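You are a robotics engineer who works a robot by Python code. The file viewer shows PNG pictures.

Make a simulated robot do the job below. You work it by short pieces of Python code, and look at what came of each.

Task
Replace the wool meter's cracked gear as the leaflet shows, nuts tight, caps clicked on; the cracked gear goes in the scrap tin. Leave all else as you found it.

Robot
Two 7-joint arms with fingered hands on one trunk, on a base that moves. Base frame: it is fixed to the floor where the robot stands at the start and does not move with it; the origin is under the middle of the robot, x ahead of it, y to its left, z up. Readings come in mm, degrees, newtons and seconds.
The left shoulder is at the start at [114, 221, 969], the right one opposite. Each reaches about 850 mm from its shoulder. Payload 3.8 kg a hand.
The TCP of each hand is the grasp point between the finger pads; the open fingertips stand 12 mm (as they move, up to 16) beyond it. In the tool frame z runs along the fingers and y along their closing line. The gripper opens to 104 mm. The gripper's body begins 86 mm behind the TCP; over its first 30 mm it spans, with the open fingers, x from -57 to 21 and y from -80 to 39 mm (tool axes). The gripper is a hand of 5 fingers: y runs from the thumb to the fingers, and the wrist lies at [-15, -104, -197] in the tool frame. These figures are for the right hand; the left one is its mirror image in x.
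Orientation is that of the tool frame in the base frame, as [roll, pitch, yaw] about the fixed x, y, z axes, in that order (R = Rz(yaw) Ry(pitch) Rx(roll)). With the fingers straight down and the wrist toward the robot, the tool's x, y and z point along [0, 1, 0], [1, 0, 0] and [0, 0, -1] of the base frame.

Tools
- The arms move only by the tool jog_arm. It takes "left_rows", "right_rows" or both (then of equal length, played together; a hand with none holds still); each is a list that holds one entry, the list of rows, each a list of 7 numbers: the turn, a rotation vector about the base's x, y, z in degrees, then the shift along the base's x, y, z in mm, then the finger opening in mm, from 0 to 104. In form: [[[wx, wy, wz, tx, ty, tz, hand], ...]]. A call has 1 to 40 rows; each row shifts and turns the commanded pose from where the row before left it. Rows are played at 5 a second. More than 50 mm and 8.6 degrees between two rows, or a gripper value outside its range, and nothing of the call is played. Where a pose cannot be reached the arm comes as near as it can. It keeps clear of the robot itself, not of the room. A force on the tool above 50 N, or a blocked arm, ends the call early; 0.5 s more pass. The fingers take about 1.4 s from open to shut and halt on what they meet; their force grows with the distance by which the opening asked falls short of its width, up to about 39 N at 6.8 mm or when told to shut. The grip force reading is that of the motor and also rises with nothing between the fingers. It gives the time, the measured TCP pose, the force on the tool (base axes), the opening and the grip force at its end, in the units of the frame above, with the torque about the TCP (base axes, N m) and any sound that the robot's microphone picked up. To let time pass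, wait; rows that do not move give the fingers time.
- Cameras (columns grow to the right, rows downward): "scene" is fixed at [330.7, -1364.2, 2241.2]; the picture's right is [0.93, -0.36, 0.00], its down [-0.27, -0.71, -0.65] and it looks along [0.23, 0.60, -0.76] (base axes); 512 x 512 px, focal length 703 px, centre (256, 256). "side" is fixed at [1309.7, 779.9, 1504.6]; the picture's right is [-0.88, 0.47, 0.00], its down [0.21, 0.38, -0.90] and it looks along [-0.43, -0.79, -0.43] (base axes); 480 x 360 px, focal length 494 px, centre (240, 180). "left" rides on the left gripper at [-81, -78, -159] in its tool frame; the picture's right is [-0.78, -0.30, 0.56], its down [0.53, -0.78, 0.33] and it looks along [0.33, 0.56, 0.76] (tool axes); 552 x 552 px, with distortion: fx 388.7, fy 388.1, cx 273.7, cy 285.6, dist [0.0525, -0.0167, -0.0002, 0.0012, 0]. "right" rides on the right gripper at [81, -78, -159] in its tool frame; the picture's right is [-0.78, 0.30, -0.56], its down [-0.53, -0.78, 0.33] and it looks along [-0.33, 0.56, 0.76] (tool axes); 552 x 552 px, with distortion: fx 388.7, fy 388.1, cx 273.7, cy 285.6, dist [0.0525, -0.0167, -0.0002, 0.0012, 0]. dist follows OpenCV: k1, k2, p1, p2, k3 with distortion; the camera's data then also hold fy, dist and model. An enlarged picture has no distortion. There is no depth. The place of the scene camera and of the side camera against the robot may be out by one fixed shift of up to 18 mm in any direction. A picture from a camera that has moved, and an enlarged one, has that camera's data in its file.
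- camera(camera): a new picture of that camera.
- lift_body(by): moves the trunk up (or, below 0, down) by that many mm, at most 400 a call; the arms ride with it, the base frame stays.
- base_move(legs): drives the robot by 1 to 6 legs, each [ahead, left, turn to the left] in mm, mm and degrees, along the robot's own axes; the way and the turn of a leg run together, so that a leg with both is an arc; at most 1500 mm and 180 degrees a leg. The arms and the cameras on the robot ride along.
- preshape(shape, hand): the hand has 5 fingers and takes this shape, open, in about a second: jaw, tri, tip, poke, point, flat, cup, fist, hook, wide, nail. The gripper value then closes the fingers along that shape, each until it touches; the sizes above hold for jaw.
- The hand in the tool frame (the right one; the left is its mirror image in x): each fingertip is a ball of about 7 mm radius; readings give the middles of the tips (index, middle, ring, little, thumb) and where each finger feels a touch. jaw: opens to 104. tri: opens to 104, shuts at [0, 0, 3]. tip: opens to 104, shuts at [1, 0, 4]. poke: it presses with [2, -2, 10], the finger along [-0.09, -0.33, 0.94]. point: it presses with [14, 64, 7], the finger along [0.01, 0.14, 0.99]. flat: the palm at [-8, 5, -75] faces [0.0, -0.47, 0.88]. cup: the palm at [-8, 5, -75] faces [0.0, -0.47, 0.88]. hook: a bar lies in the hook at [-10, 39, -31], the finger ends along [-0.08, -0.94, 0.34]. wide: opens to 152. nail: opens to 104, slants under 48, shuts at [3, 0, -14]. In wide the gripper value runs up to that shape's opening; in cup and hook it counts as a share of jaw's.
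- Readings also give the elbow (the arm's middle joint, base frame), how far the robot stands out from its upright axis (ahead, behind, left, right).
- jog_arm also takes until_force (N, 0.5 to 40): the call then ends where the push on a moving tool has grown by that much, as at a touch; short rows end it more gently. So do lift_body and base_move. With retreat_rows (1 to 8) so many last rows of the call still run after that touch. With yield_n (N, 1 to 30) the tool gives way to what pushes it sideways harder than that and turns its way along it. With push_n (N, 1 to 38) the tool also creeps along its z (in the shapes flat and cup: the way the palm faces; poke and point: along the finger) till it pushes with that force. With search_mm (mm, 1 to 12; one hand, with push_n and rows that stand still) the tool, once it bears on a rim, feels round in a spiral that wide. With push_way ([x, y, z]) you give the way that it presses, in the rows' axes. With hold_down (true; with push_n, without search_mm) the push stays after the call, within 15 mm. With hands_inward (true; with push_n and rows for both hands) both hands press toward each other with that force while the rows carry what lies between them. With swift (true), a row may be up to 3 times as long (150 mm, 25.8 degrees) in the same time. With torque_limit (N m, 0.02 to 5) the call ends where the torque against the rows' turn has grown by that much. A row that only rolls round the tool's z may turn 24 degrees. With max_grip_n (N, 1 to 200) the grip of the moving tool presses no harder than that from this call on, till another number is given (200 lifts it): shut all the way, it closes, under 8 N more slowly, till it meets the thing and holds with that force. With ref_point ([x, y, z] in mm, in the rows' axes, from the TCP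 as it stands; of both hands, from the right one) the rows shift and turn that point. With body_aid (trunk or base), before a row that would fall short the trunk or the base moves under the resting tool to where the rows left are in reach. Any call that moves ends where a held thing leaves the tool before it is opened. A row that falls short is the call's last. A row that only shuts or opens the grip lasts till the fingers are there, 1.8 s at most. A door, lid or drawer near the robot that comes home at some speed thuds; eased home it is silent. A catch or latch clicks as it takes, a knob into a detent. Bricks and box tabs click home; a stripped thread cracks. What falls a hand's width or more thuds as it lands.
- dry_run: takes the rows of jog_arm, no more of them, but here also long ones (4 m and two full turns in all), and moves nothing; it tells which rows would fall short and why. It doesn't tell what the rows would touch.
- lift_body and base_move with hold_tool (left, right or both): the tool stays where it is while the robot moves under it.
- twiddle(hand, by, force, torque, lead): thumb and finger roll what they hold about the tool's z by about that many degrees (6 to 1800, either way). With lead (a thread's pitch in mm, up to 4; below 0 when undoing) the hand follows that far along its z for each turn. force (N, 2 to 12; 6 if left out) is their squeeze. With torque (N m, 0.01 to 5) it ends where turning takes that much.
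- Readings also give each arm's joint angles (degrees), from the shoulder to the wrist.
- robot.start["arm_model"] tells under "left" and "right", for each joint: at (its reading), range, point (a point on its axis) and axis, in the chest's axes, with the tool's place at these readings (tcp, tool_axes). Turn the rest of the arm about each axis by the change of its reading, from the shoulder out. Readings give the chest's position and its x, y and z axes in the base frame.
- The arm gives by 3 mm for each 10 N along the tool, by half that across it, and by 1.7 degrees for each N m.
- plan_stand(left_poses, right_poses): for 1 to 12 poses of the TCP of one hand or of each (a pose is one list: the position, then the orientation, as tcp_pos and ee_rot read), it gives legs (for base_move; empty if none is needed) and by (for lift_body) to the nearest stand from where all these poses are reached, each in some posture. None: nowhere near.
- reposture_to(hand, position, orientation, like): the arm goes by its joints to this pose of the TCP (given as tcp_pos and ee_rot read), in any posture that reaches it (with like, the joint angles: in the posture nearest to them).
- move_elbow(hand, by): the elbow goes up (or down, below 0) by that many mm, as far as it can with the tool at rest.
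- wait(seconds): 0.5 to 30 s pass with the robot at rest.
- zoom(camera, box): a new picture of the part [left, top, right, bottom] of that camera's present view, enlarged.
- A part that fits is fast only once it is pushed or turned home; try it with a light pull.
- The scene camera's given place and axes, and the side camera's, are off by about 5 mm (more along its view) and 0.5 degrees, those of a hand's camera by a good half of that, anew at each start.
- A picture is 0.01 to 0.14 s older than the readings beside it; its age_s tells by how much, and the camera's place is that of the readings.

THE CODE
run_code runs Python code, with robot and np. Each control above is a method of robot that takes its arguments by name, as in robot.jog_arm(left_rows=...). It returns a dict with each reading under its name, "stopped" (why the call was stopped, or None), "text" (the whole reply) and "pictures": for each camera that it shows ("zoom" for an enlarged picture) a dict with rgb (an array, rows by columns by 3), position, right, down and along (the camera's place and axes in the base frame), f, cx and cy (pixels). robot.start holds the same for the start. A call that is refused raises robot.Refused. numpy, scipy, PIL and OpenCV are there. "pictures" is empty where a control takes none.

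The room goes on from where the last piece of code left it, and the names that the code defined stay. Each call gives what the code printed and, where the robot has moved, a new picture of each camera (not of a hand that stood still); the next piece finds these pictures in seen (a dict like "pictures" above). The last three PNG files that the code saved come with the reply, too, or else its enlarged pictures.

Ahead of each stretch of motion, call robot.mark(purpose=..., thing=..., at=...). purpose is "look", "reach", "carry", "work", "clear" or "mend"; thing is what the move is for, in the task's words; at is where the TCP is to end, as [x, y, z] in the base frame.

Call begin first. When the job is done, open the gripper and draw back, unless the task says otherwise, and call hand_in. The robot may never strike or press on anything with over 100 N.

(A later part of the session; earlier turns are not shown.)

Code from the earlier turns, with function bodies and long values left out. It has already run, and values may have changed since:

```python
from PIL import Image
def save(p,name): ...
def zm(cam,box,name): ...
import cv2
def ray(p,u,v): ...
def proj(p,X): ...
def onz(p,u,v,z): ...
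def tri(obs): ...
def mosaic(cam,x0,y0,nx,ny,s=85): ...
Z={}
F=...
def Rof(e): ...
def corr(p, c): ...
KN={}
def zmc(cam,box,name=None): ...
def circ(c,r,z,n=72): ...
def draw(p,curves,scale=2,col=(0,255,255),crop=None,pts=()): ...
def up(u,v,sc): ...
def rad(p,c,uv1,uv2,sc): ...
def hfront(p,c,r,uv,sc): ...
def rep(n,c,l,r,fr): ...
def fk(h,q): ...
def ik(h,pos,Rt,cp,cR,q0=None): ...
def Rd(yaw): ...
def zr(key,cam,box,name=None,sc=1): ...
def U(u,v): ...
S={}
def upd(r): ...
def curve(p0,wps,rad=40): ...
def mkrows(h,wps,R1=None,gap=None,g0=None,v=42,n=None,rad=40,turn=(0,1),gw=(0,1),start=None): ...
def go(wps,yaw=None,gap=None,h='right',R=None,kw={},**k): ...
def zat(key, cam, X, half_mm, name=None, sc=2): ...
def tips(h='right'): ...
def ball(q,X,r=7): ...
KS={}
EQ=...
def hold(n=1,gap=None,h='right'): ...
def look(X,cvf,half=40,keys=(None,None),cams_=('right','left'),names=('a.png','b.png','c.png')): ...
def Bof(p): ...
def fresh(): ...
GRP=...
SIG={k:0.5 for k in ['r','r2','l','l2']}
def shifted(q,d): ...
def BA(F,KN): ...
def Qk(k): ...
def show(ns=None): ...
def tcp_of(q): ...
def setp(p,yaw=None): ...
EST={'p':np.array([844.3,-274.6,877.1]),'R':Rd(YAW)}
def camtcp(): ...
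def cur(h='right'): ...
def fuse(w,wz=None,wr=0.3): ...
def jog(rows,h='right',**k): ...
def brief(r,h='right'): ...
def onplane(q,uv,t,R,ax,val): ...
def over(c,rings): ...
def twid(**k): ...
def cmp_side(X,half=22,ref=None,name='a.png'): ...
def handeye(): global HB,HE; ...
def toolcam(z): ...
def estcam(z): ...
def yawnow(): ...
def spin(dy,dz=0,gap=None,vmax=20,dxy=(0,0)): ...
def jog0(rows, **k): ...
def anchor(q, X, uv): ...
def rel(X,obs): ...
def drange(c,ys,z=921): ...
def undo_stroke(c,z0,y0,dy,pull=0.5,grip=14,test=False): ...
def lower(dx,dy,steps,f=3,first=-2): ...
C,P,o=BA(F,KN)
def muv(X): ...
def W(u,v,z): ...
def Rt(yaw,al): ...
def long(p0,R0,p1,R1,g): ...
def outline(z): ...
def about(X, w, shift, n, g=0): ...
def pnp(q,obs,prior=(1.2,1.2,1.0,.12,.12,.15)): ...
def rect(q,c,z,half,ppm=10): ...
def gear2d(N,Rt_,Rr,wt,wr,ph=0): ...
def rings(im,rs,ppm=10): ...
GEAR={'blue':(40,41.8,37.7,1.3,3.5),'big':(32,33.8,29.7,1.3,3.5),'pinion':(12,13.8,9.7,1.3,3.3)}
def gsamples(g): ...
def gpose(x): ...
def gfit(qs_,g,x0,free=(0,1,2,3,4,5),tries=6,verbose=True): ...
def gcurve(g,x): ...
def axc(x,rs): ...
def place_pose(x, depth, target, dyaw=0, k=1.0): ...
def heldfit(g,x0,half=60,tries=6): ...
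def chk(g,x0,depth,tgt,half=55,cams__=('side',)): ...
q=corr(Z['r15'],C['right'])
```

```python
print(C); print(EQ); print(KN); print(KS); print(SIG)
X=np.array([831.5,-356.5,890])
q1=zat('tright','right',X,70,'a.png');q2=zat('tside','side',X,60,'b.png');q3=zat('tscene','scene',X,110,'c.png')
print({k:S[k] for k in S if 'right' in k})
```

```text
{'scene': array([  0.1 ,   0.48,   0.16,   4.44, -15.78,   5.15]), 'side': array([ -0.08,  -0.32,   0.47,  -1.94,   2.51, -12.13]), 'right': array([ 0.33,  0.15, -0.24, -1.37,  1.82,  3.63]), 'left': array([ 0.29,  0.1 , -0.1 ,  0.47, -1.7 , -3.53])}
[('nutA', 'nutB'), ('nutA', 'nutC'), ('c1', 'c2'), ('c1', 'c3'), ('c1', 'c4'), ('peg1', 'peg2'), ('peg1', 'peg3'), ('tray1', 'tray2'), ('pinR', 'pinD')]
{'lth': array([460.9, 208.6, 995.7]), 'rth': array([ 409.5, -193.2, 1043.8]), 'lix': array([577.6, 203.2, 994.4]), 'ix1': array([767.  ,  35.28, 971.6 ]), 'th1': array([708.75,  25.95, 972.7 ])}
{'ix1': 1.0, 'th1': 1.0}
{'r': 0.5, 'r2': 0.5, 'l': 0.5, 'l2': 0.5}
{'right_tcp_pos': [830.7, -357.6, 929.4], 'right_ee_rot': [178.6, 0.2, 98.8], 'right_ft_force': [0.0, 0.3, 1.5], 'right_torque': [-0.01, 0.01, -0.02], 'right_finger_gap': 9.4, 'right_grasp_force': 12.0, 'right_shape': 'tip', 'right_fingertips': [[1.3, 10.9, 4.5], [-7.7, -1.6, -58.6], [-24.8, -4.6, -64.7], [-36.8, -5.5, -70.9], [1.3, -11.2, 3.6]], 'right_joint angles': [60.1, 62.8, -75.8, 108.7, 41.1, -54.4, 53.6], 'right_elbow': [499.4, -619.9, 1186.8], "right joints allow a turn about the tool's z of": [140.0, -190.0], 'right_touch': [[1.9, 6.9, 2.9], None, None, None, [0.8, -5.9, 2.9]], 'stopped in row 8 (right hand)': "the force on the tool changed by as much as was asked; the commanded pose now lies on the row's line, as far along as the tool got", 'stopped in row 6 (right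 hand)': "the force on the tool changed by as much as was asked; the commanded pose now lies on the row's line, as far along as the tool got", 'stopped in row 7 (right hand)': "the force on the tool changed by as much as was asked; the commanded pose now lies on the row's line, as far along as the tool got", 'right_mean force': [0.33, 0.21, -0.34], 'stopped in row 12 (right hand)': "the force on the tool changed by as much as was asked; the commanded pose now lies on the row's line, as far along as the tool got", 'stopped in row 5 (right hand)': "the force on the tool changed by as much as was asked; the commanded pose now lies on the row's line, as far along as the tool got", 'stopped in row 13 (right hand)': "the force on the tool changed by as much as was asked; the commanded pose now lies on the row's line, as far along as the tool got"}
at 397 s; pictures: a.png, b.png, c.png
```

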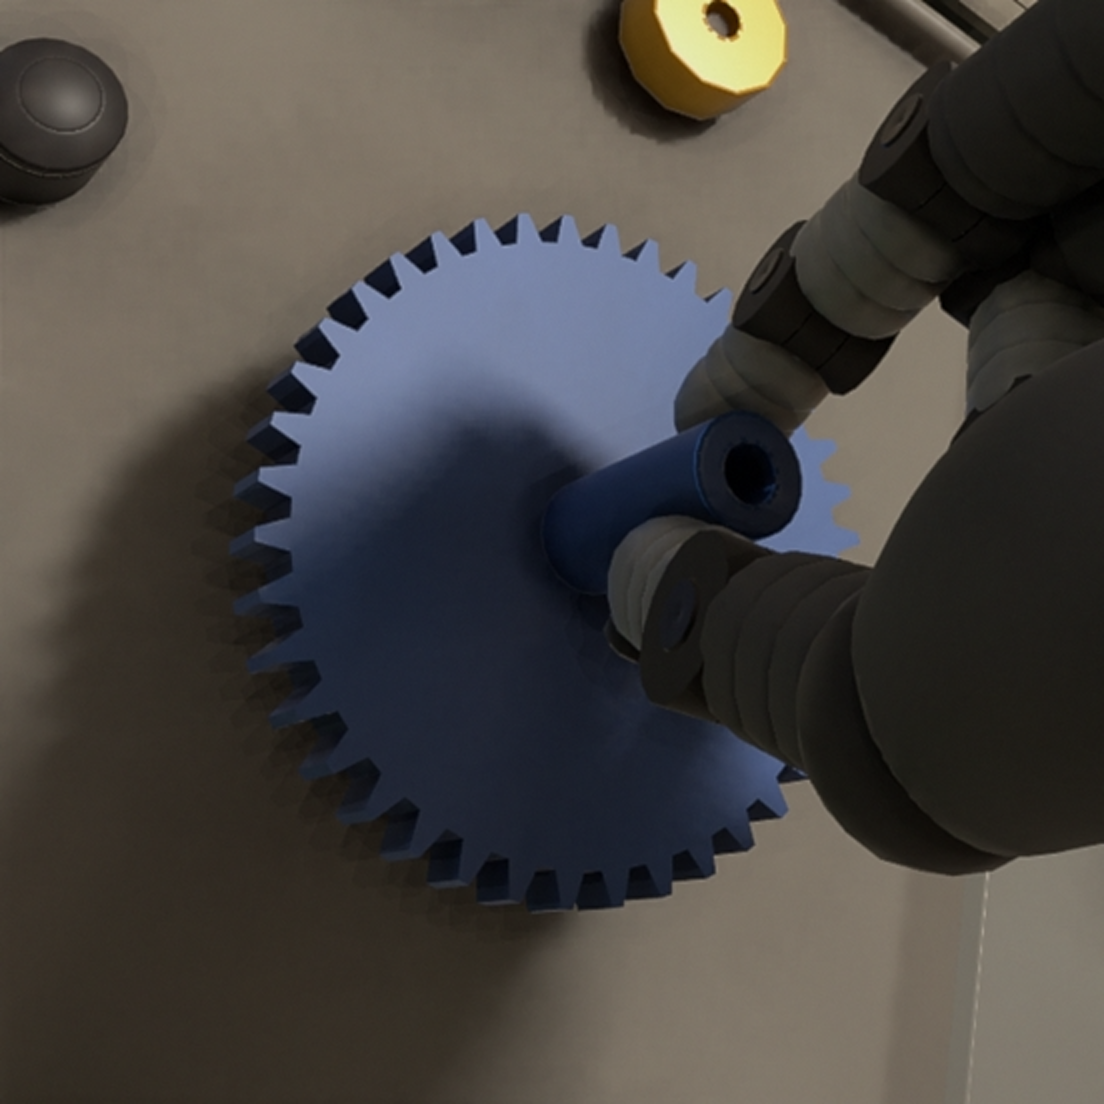

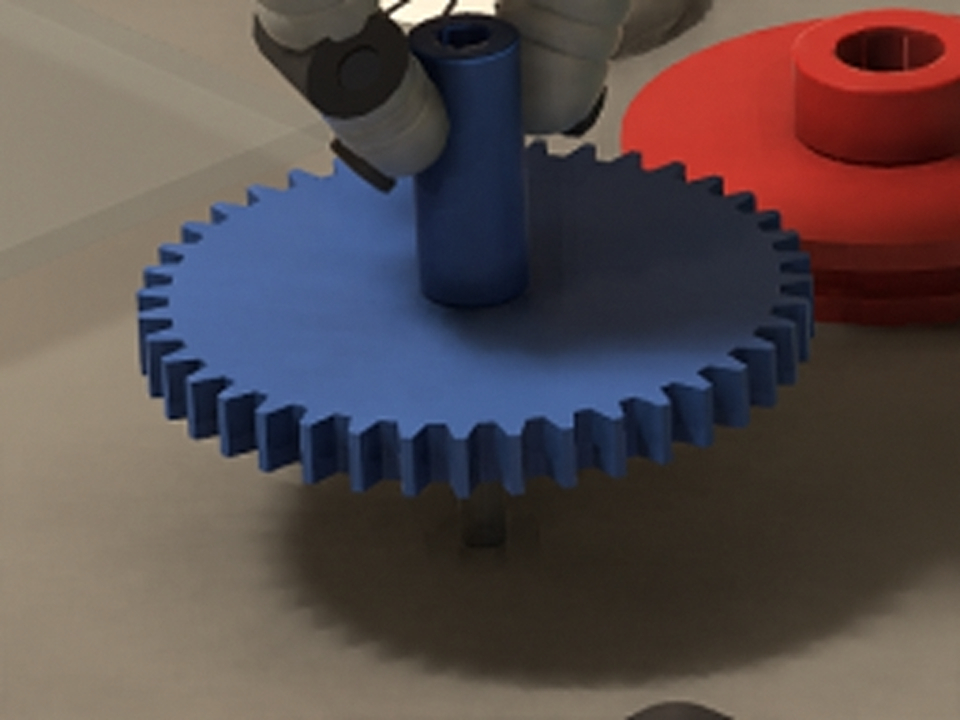

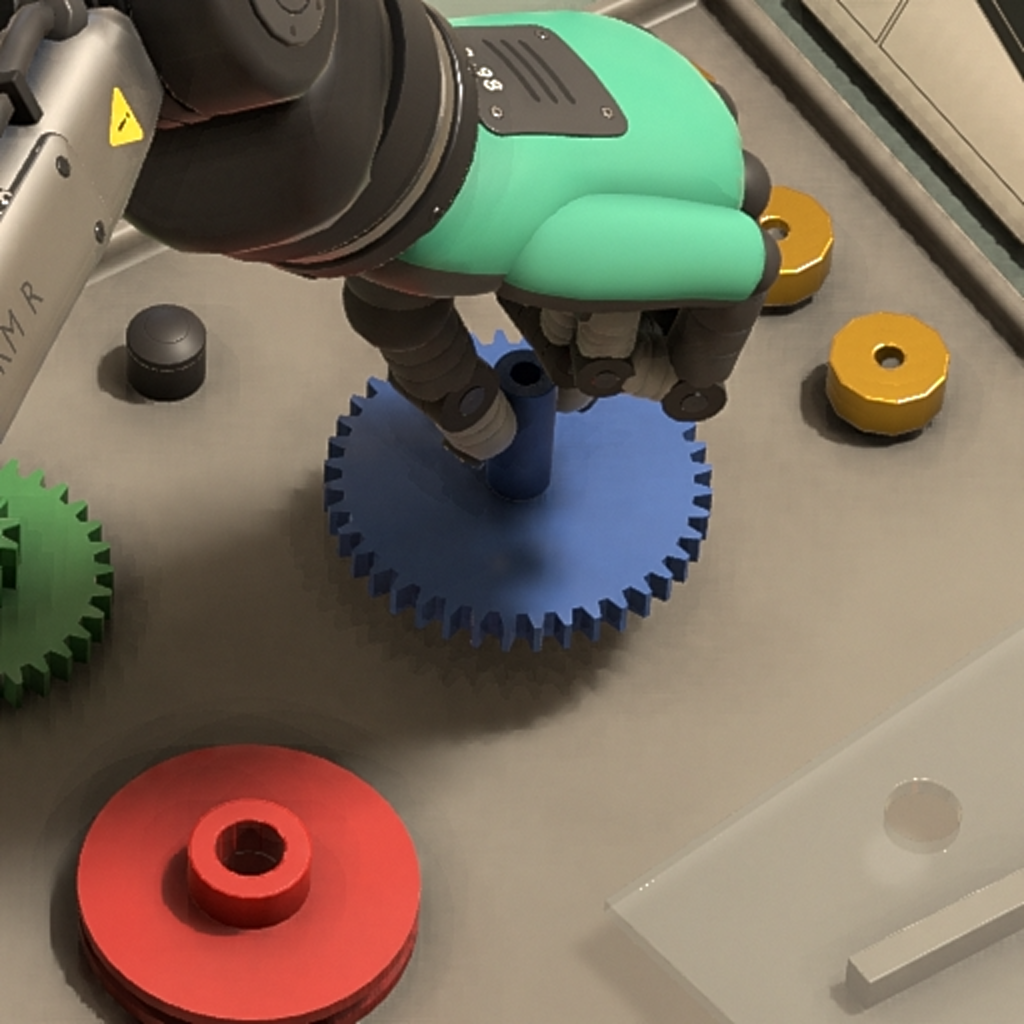

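```python
print(F['peg4']); show(['peg4','peg3','peg1'])
qs=zat('tscene','scene',X,70,'c.png');qi=zat('tside','side',X,58,'b.png');qr=estcam(Z['tright'])
g=GEAR['blue']
x0=[831,-356,901.8,0,0,0]
xa=gfit([qs,qi],g,x0);xb=gfit([qr],g,x0)
for x in (xa,xb):
    t,R=gpose(x);print(t-R[:,2]*22-P['peg4'], t+R[:,2]*34.5)
Image.fromarray(draw(qs,[gcurve(g,xa)]+axc(xa,[(7,34.5),(3.3,34.5),(7,0)]),2)).save('a.png')
Image.fromarray(draw(qi,[gcurve(g,xa)]+axc(xa,[(7,34.5),(3.3,34.5),(7,0)])+[circ(P['peg4'],2.7,865.5)],2)).save('b.png')
Image.fromarray(draw(qr,[gcurve(g,xb)]+axc(xb,[(7,34.5),(3.3,34.5),(7,0)]),2)).save('c.png')
```

```text
[('sct', 309, 196), ('sit', 229, 209), ('r4', 230.75, 504.25), ('r9', 446.25, 325.75)]
{'scene': array([  0.1 ,   0.48,   0.16,   4.44, -15.78,   5.15]), 'side': array([ -0.08,  -0.32,   0.47,  -1.94,   2.51, -12.13]), 'right': array([ 0.33,  0.15, -0.24, -1.37,  1.82,  3.63]), 'left': array([ 0.29,  0.1 , -0.1 ,  0.47, -1.7 , -3.53])}
{'g0': array([-0.32, -0.51, -0.1 , -0.01,  0.07, -0.06]), 'g1': array([ 0.54, -0.01, -0.28, -0.01, -0.02,  0.11]), 'g2': array([-0.11,  1.25, -0.13,  0.03,  0.  , -0.01]), 'g3': array([ 0.65,  0.04, -0.11,  0.01, -0.03, -0.  ]), 'h0': array([ 0.02,  0.34, -0.36,  0.02,  0.05,  0.01]), 'h1': array([ 0.02, -0.7 ,  0.1 , -0.03,  0.02, -0.01]), 'h2': array([ 0.29, -0.23,  0.48, -0.06, -0.01,  0.  ]), 'h3': array([-0.1 , -0.06,  0.07, -0.11, -0.05,  0.04]), 'g4': array([ 0.02, -0.14,  0.38,  0.01, -0.02,  0.06]), 'g5': array([-0.47, -0.74,  0.02, -0.02,  0.01,  0.01]), 'h4': array([-0.1 ,  0.27, -0.18,  0.05,  0.04, -0.04]), 'g6': array([-0.84,  0.7 , -0.05,  0.01,  0.01, -0.07]), 'g7': array([-0.76,  0.34,  0.19, -0.02,  0.03,  0.01])}
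peg4 [ 831.56 -356.53  881.31] [('sct', [-0.2, -0.1]), ('sit', [0.0, -0.2]), ('r4', [-0.2, -0.1]), ('r9', [0.2, 0.1])]
peg3 [ 930.06 -339.05  877.04] [('sct', [0.2, 0.3]), ('sit', [0.6, 0.8]), ('r2', [0.0, -0.5]), ('r4', [-0.0, -0.0]), ('l6', [-0.2, -0.5]), ('r9', [-0.0, 0.0])]
peg1 [ 914.62 -250.85  877.08] [('sct', [0.3, 0.1]), ('sit', [-0.4, 0.8]), ('r2', [-0.0, 0.0]), ('r4', [0.4, 0.1]), ('l6', [0.1, 0.1]), ('l7', [0.1, -0.0]), ('r9', [-0.2, -0.5])]
fit [ 832.14 -356.01  902.21   -0.24    0.19    0.39] score 0.838
fit [ 831.04 -355.68  900.28    0.09    0.37    0.39] score 0.509
[ 0.51  0.43 -1.1 ] [ 832.25 -355.87  936.71]
[-0.67  0.89 -3.03] [ 831.26 -355.73  934.78]
at 397 s; pictures: a.png, b.png, c.png
```

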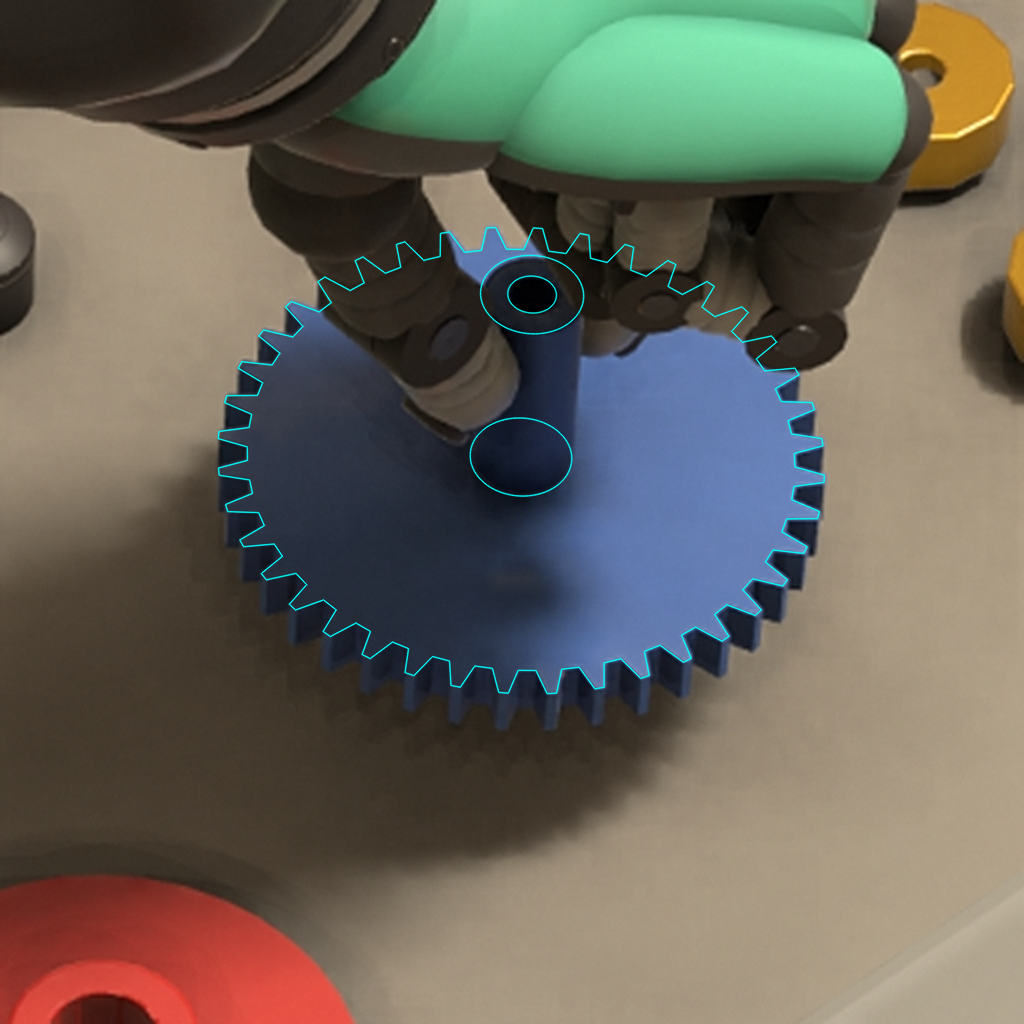

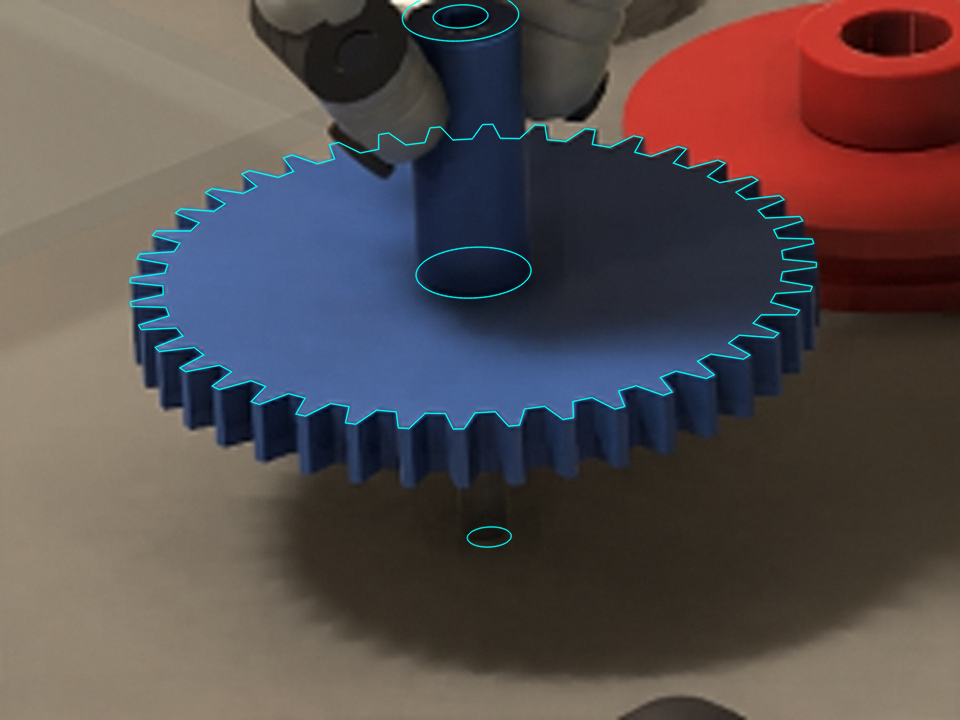

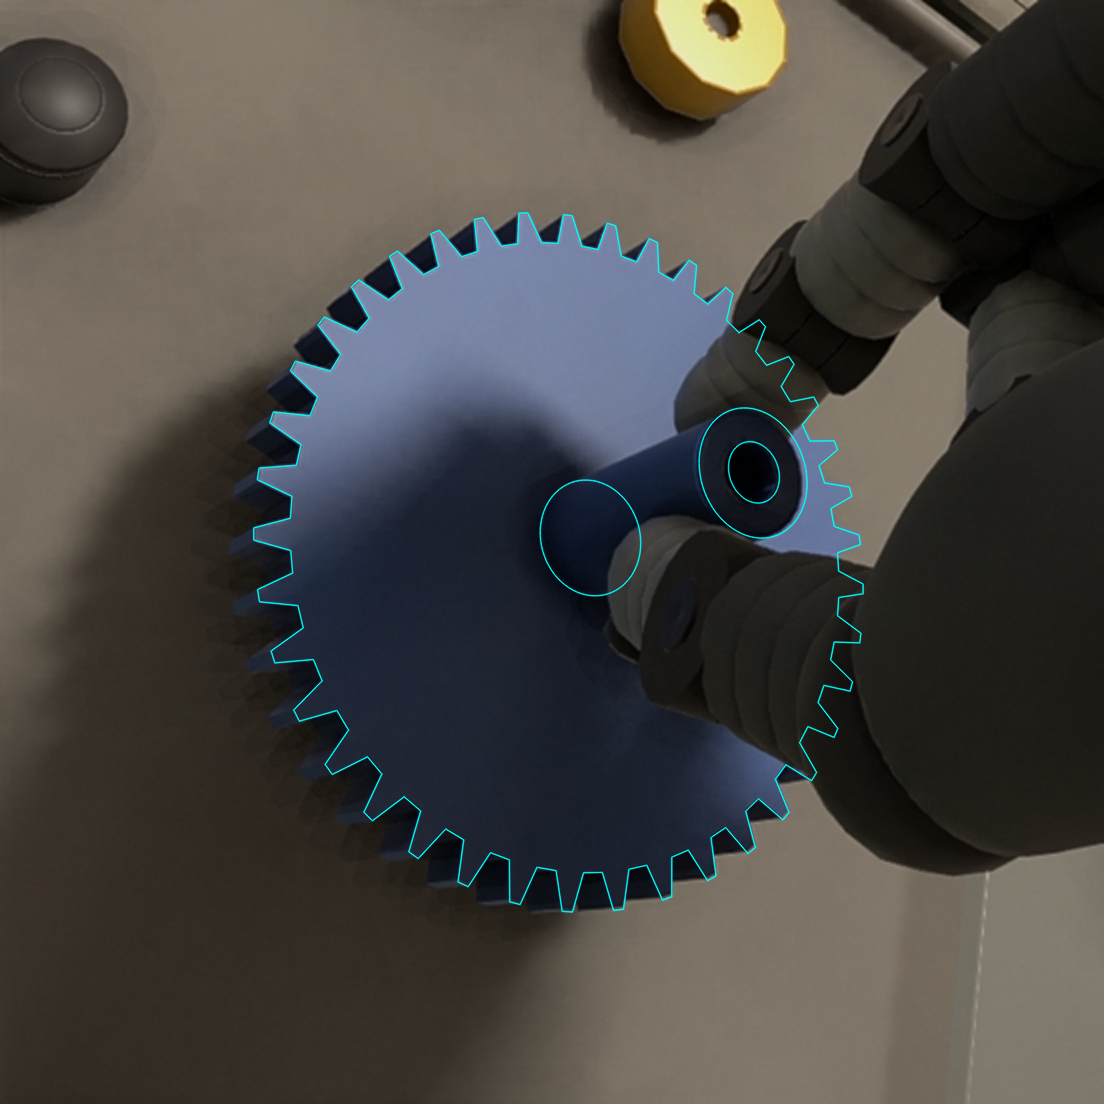

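```python
robot.mark(purpose='carry',thing='blue gear',at=[831,-358,916])
r=jog([[0,0,0,-0.15,-0.9,0.2,0],[0,0,0,0,0,-0.6,0],[0,0,0,0,0,-1.2,0],[0,0,0,0,0,-2,0],[0,0,0,0,0,-3,0],[0,0,0,0,0,-3,0],[0,0,0,0,0,-3,0],[0,0,0,0,0,-2,0],[0,0,0,0,0,-1.5,0],[0,0,0,0,0,-1.5,0]],until_force=3)
def ffit(g,x0,half=60,depth=None,tgt=None,tries=6,extra=lambda x:[]):
    qs=zat('tscene','scene',x0[:3],half*1.15);qi=zat('tside','side',x0[:3],half)
    x=gfit([qs,qi],g,x0,tries=tries);t,R=gpose(x)
    if tgt is not None: print('bottom-target',t-R[:,2]*depth-tgt)
    Image.fromarray(draw(qs,[gcurve(g,x)]+extra(x),2)).save('a.png');Image.fromarray(draw(qi,[gcurve(g,x)]+extra(x),2)).save('b.png')
    return x
x=ffit(g,[832,-356.5,902.2+EST['p'][2]-929.5,0,0,0],60,22,P['peg4'])
```

```text
t 398.2 | pos [832.0, -358.2, 931.3] rot [178.6, 0.2, 98.8] F [-1.0, -0.3, 0.4] T [0.0, 0.02, -0.02] gap 9.8 grip 11.5 tips [[1.3, 10.9, 4.5], [1.3, -11.2, 3.6]]
    right_touch: [[2.4, 7.5, 2.9], -, -, -, [0.9, -5.0, 3.0]]
    stopped in row 5 (right hand): the force on the tool changed by as much as was asked; the commanded pose now lies on the row's line, as far along as the tool got
   est [ 831.94 -357.22  930.91] meas [ 831.94 -357.22  930.91] rot [178.61   0.18  98.87]
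fit [ 832.4  -356.45  902.37    0.72    0.65    0.24] score 0.828
bottom-target [ 0.59  0.36 -0.94]
at 398 s; pictures: scene, side, a.png, b.png
```

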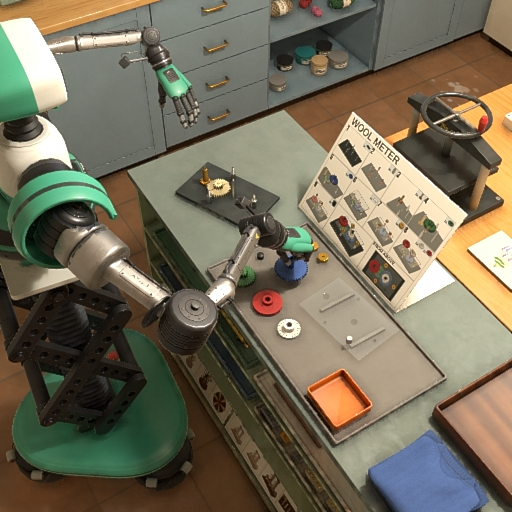

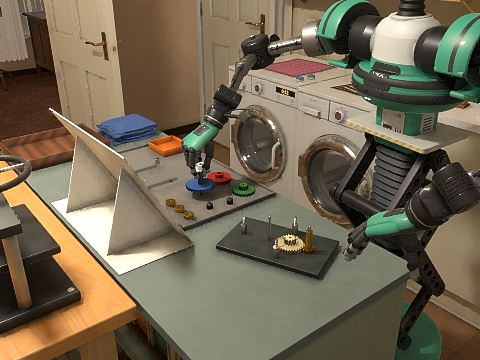

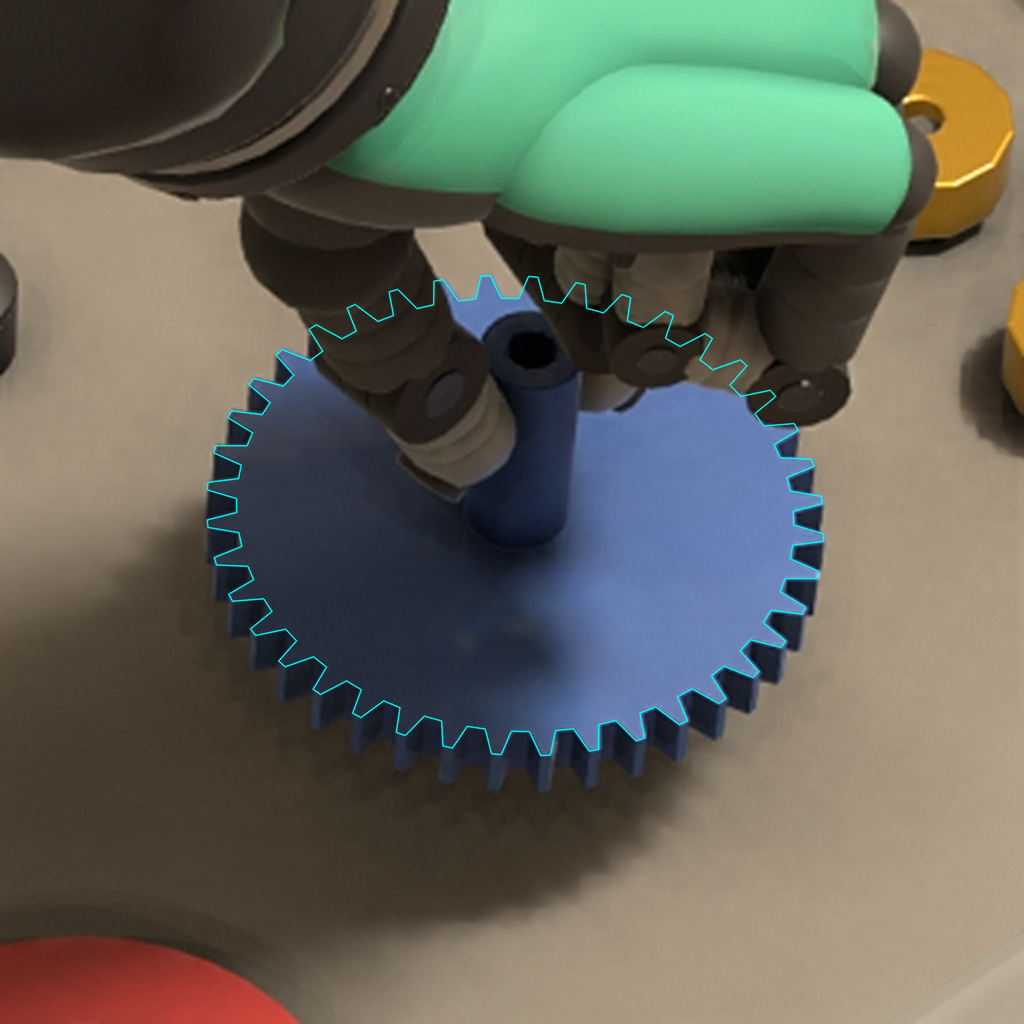

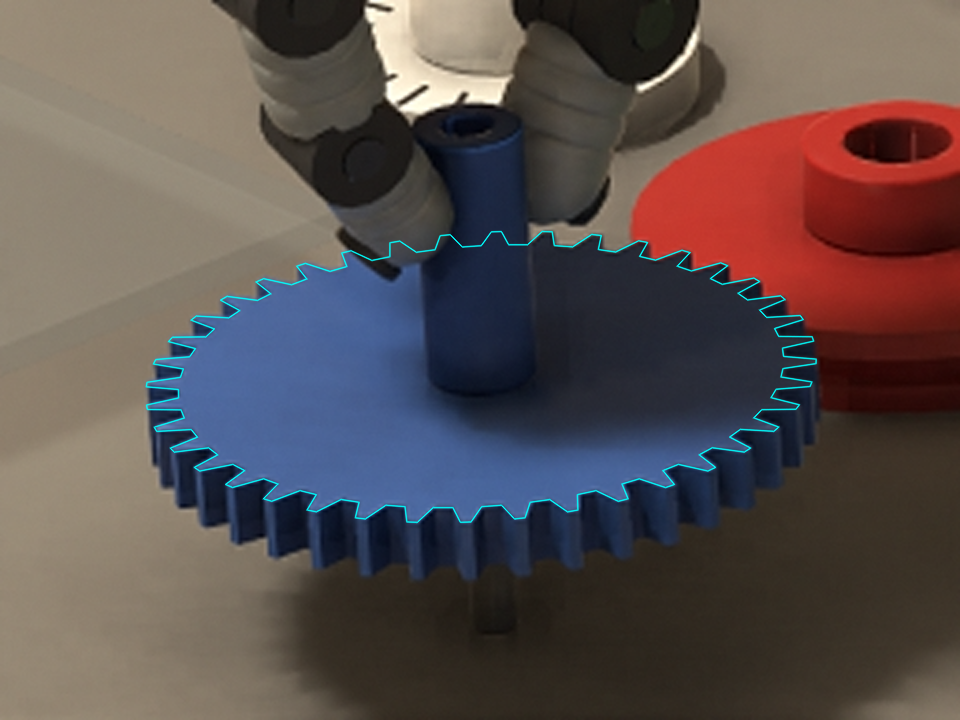

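```python
ims=[]
for k in ['sit','sct','r4','r9']:
    q=Qk(k);uv=proj(q,P['peg4']-[0,0,7])[0];ppm=q['f']/np.linalg.norm(P['peg4']-q['position']);h=18*ppm
    s=250/h;M=np.array([[s,0,250-s*uv[0]],[0,s,250-s*uv[1]]])
    im=cv2.warpAffine(q['rgb'],M,(500,500),flags=cv2.INTER_CUBIC);im2=im.copy()
    for cv in [circ(P['peg4'],2.7,881.3),circ(P['peg4'],2.7,865.5)]:
        p=proj(q,cv)*s+M[:,2];cv2.polylines(im2,[np.round(p*16).astype(np.int32)],False,(0,255,255),1,cv2.LINE_AA,4)
    ims.append(np.vstack([im,im2]));print(k,ppm)
Image.fromarray(np.hstack(ims)).save('a.png')
q=zat('tside','side',[765,-20,890],85,'b.png')
q=zat('tleft','left',[780,-20,890],70,'c.png')
```

```text
sit 1.0021735349005134
sct 1.364115780164059
r4 2.8271829997366766
r9 3.033650322761614
at 398 s; pictures: a.png, b.png, c.png
```

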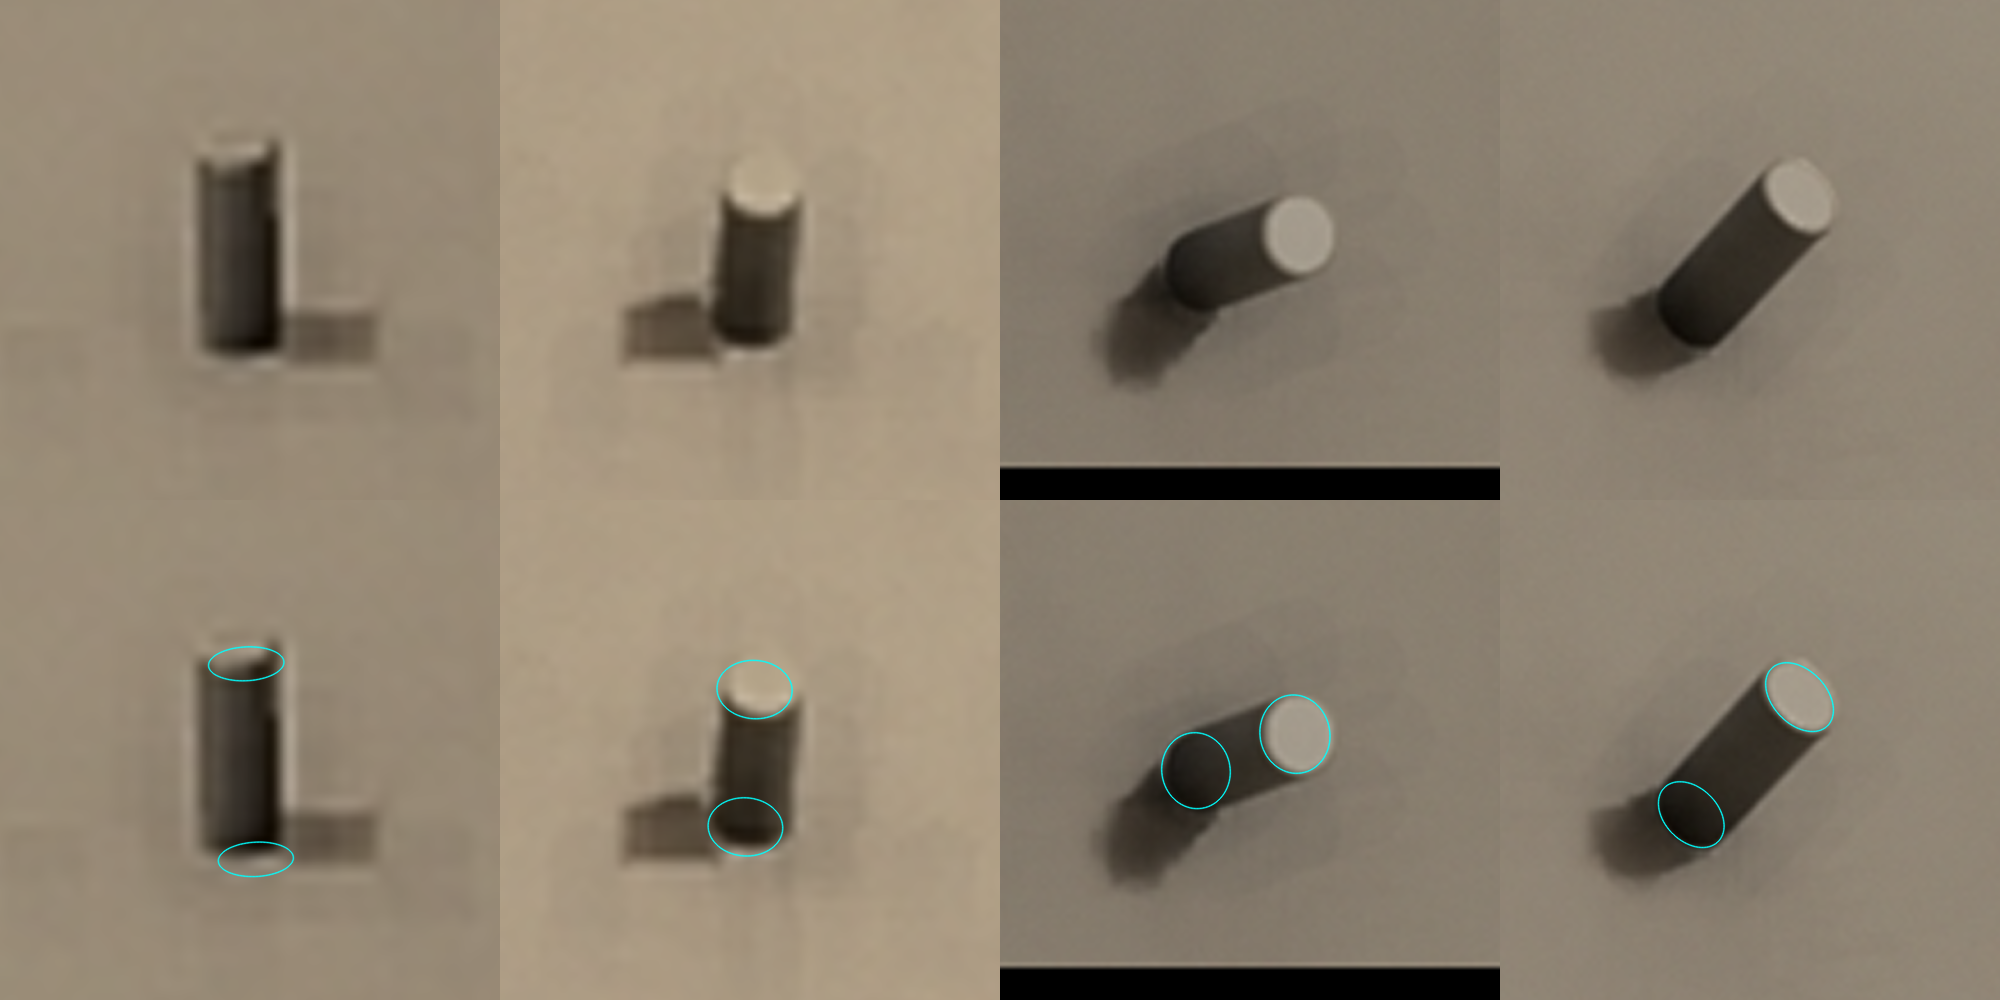

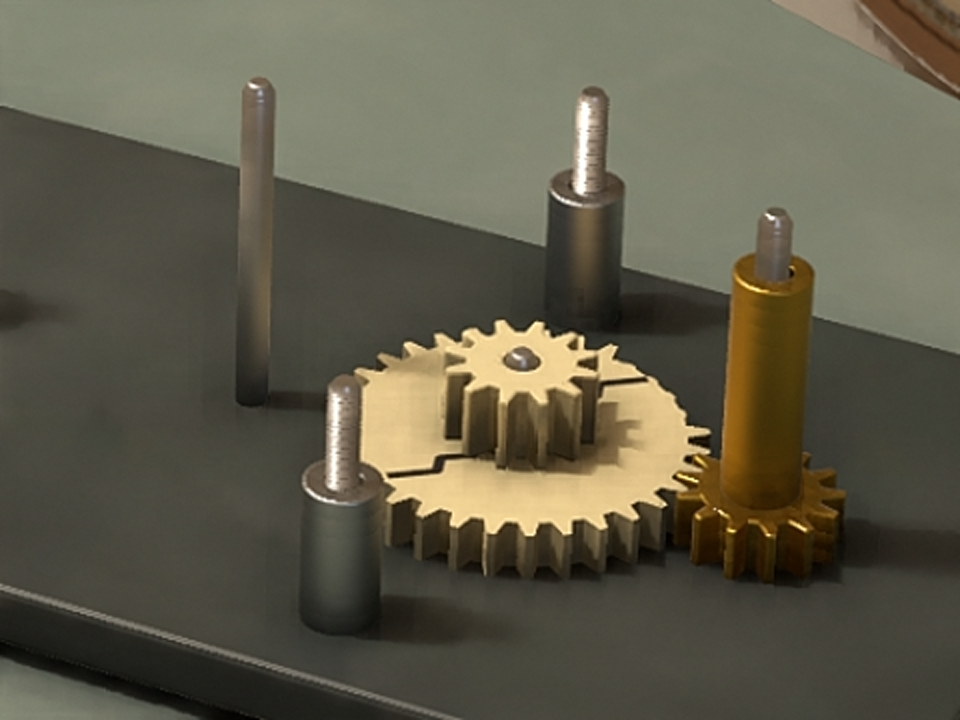

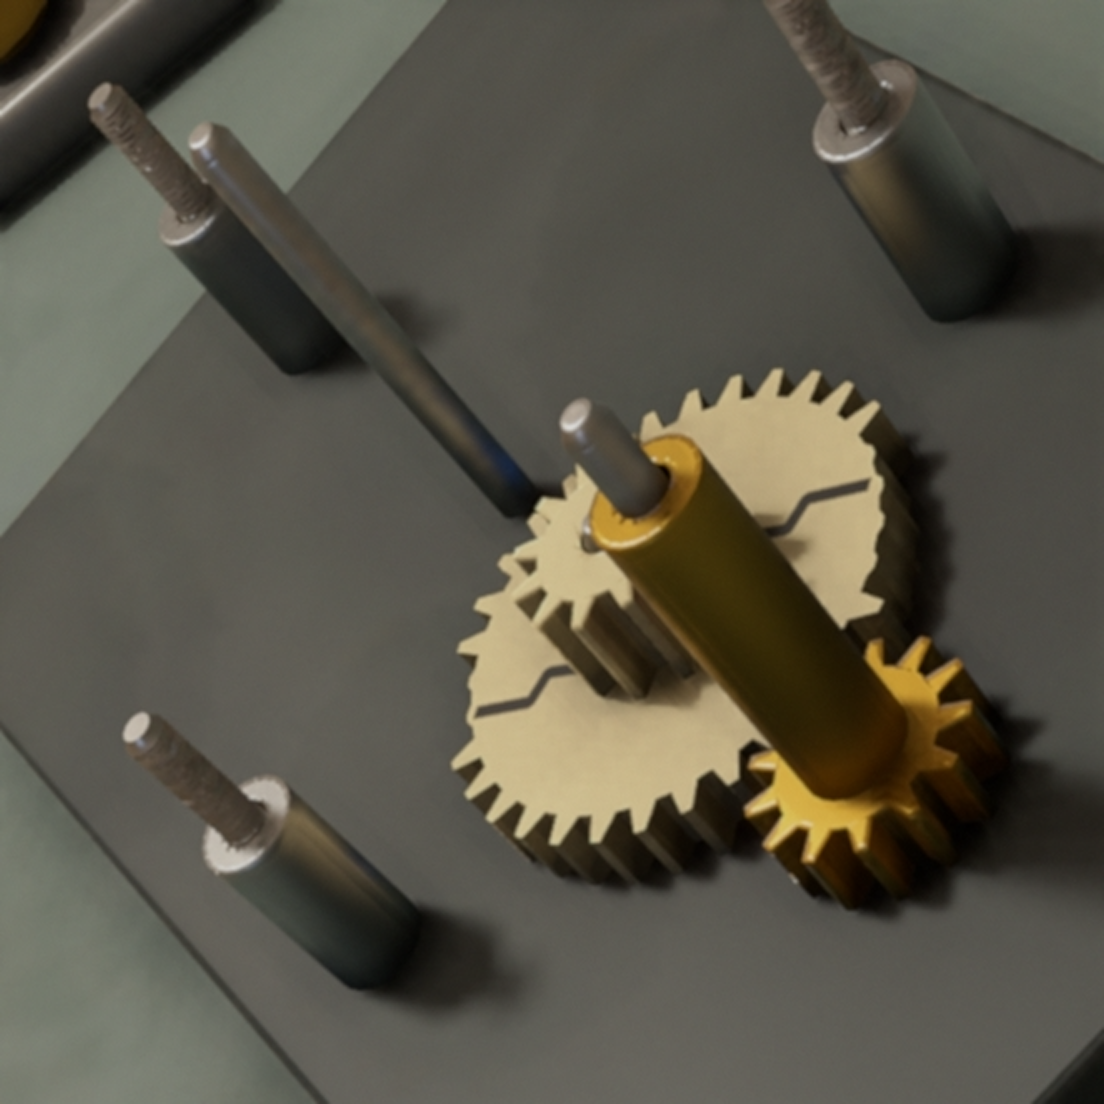

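```python
PEG4=P['peg4']+[0.54,-0.25,0]
r=jog([[0,0,0,0,0,1.6,0]])
x=ffit(g,[832,-356.5,903.5,0,0,0],60,22,PEG4)
```

```text
t 398.6 | pos [831.7, -358.1, 931.7] rot [178.7, 0.2, 98.8] F [0.3, -0.1, -0.1] T [0.0, -0.03, 0.02] gap 9.8 grip 12.3 tips [[1.3, 10.9, 4.5], [1.3, -11.2, 3.6]]
    right_touch: [[2.0, 6.7, 2.9], -, -, -, [0.8, -6.7, 2.3]]
   est [ 831.87 -357.2   932.21] meas [ 831.66 -357.15  931.32] rot [178.63   0.19  98.85]
fit [ 832.13 -356.39  902.38    0.5    -0.      0.22] score 0.832
bottom-target [ 0.03  0.58 -0.93]
at 399 s; pictures: scene, side, a.png, b.png
```

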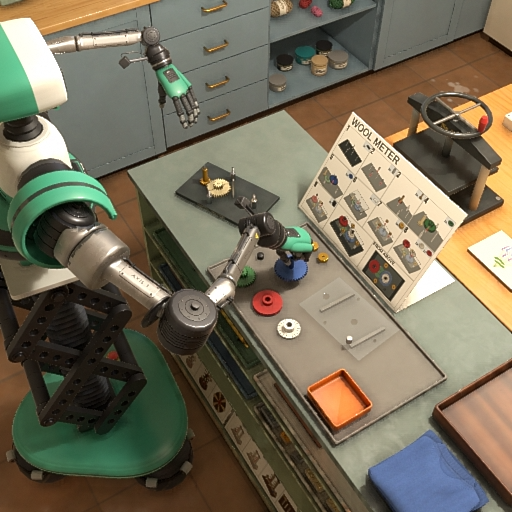

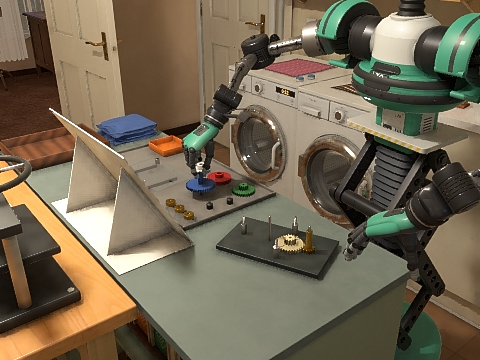

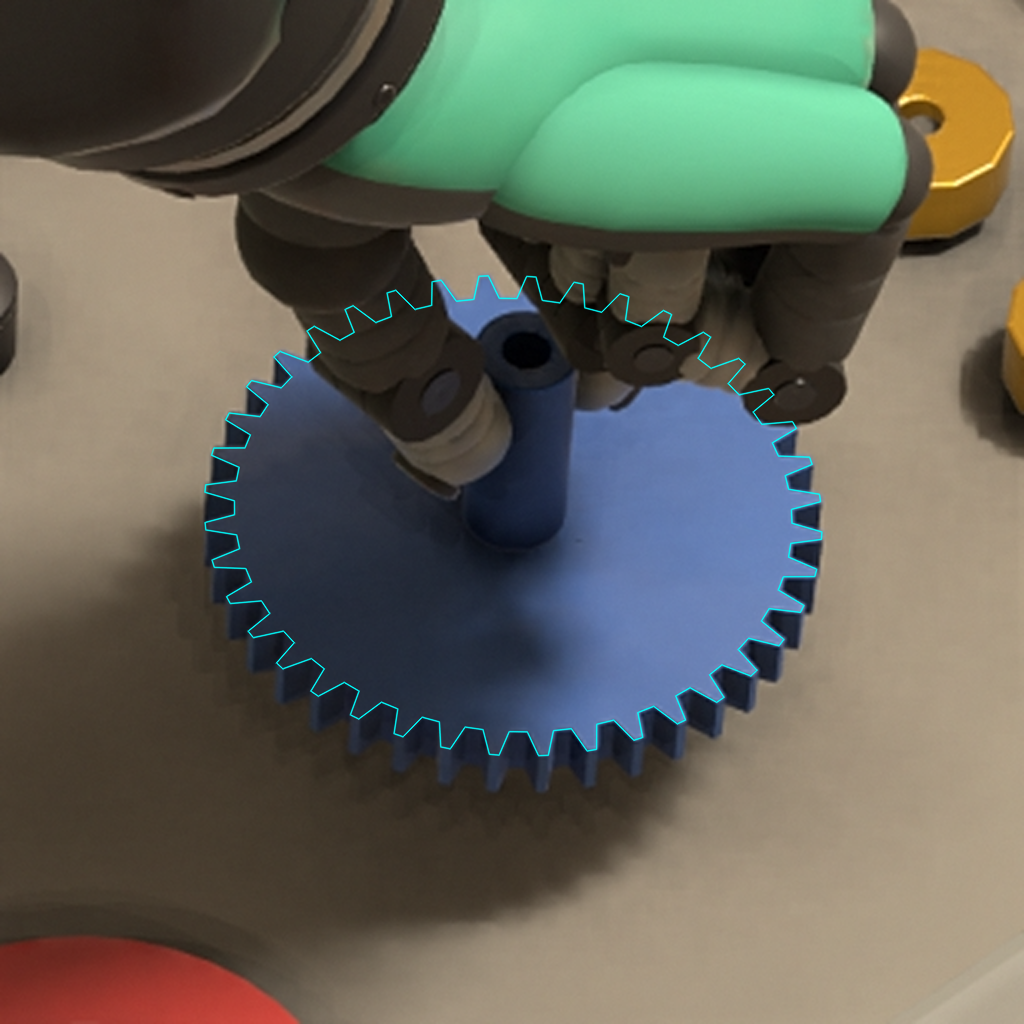

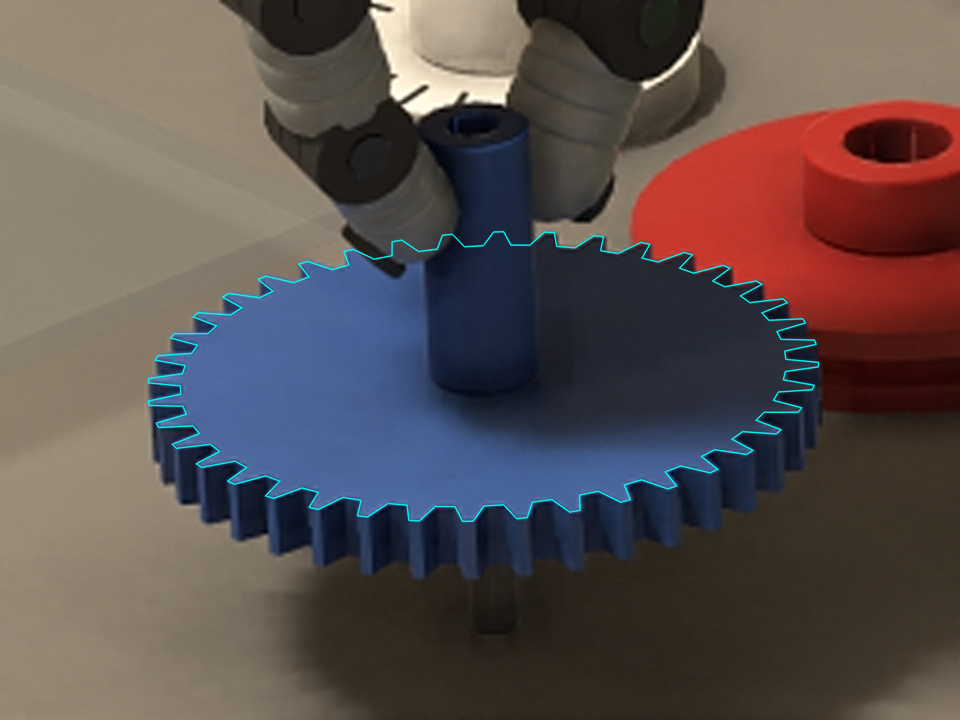

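```python
r=jog([[0,0,0,0,-0.1,1.2,0],[0,0,0,0,-0.6,0,0]])
x=ffit(g,[832,-356.9,903.2,0,0,0],60,22,PEG4)
```

```text
t 399.3 | pos [832.2, -360.3, 932.6] rot [178.6, 0.2, 98.8] F [0.8, -1.0, -0.3] T [0.04, 0.0, -0.02] gap 9.8 grip 11.8 tips [[1.3, 10.9, 4.5], [3.5, -10.7, 3.2]]
    right_touch: [[2.0, 6.8, 2.9], -, -, -, [3.0, -6.0, 2.9]]
   est [ 831.79 -358.35  933.03] meas [ 831.56 -359.71  931.87] rot [178.62   0.19  98.83]
fit [ 832.13 -356.25  904.23    0.87   -0.8     2.05] score 0.819
bottom-target [0.34 0.87 0.92]
at 399 s; pictures: scene, side, a.png, b.png
```

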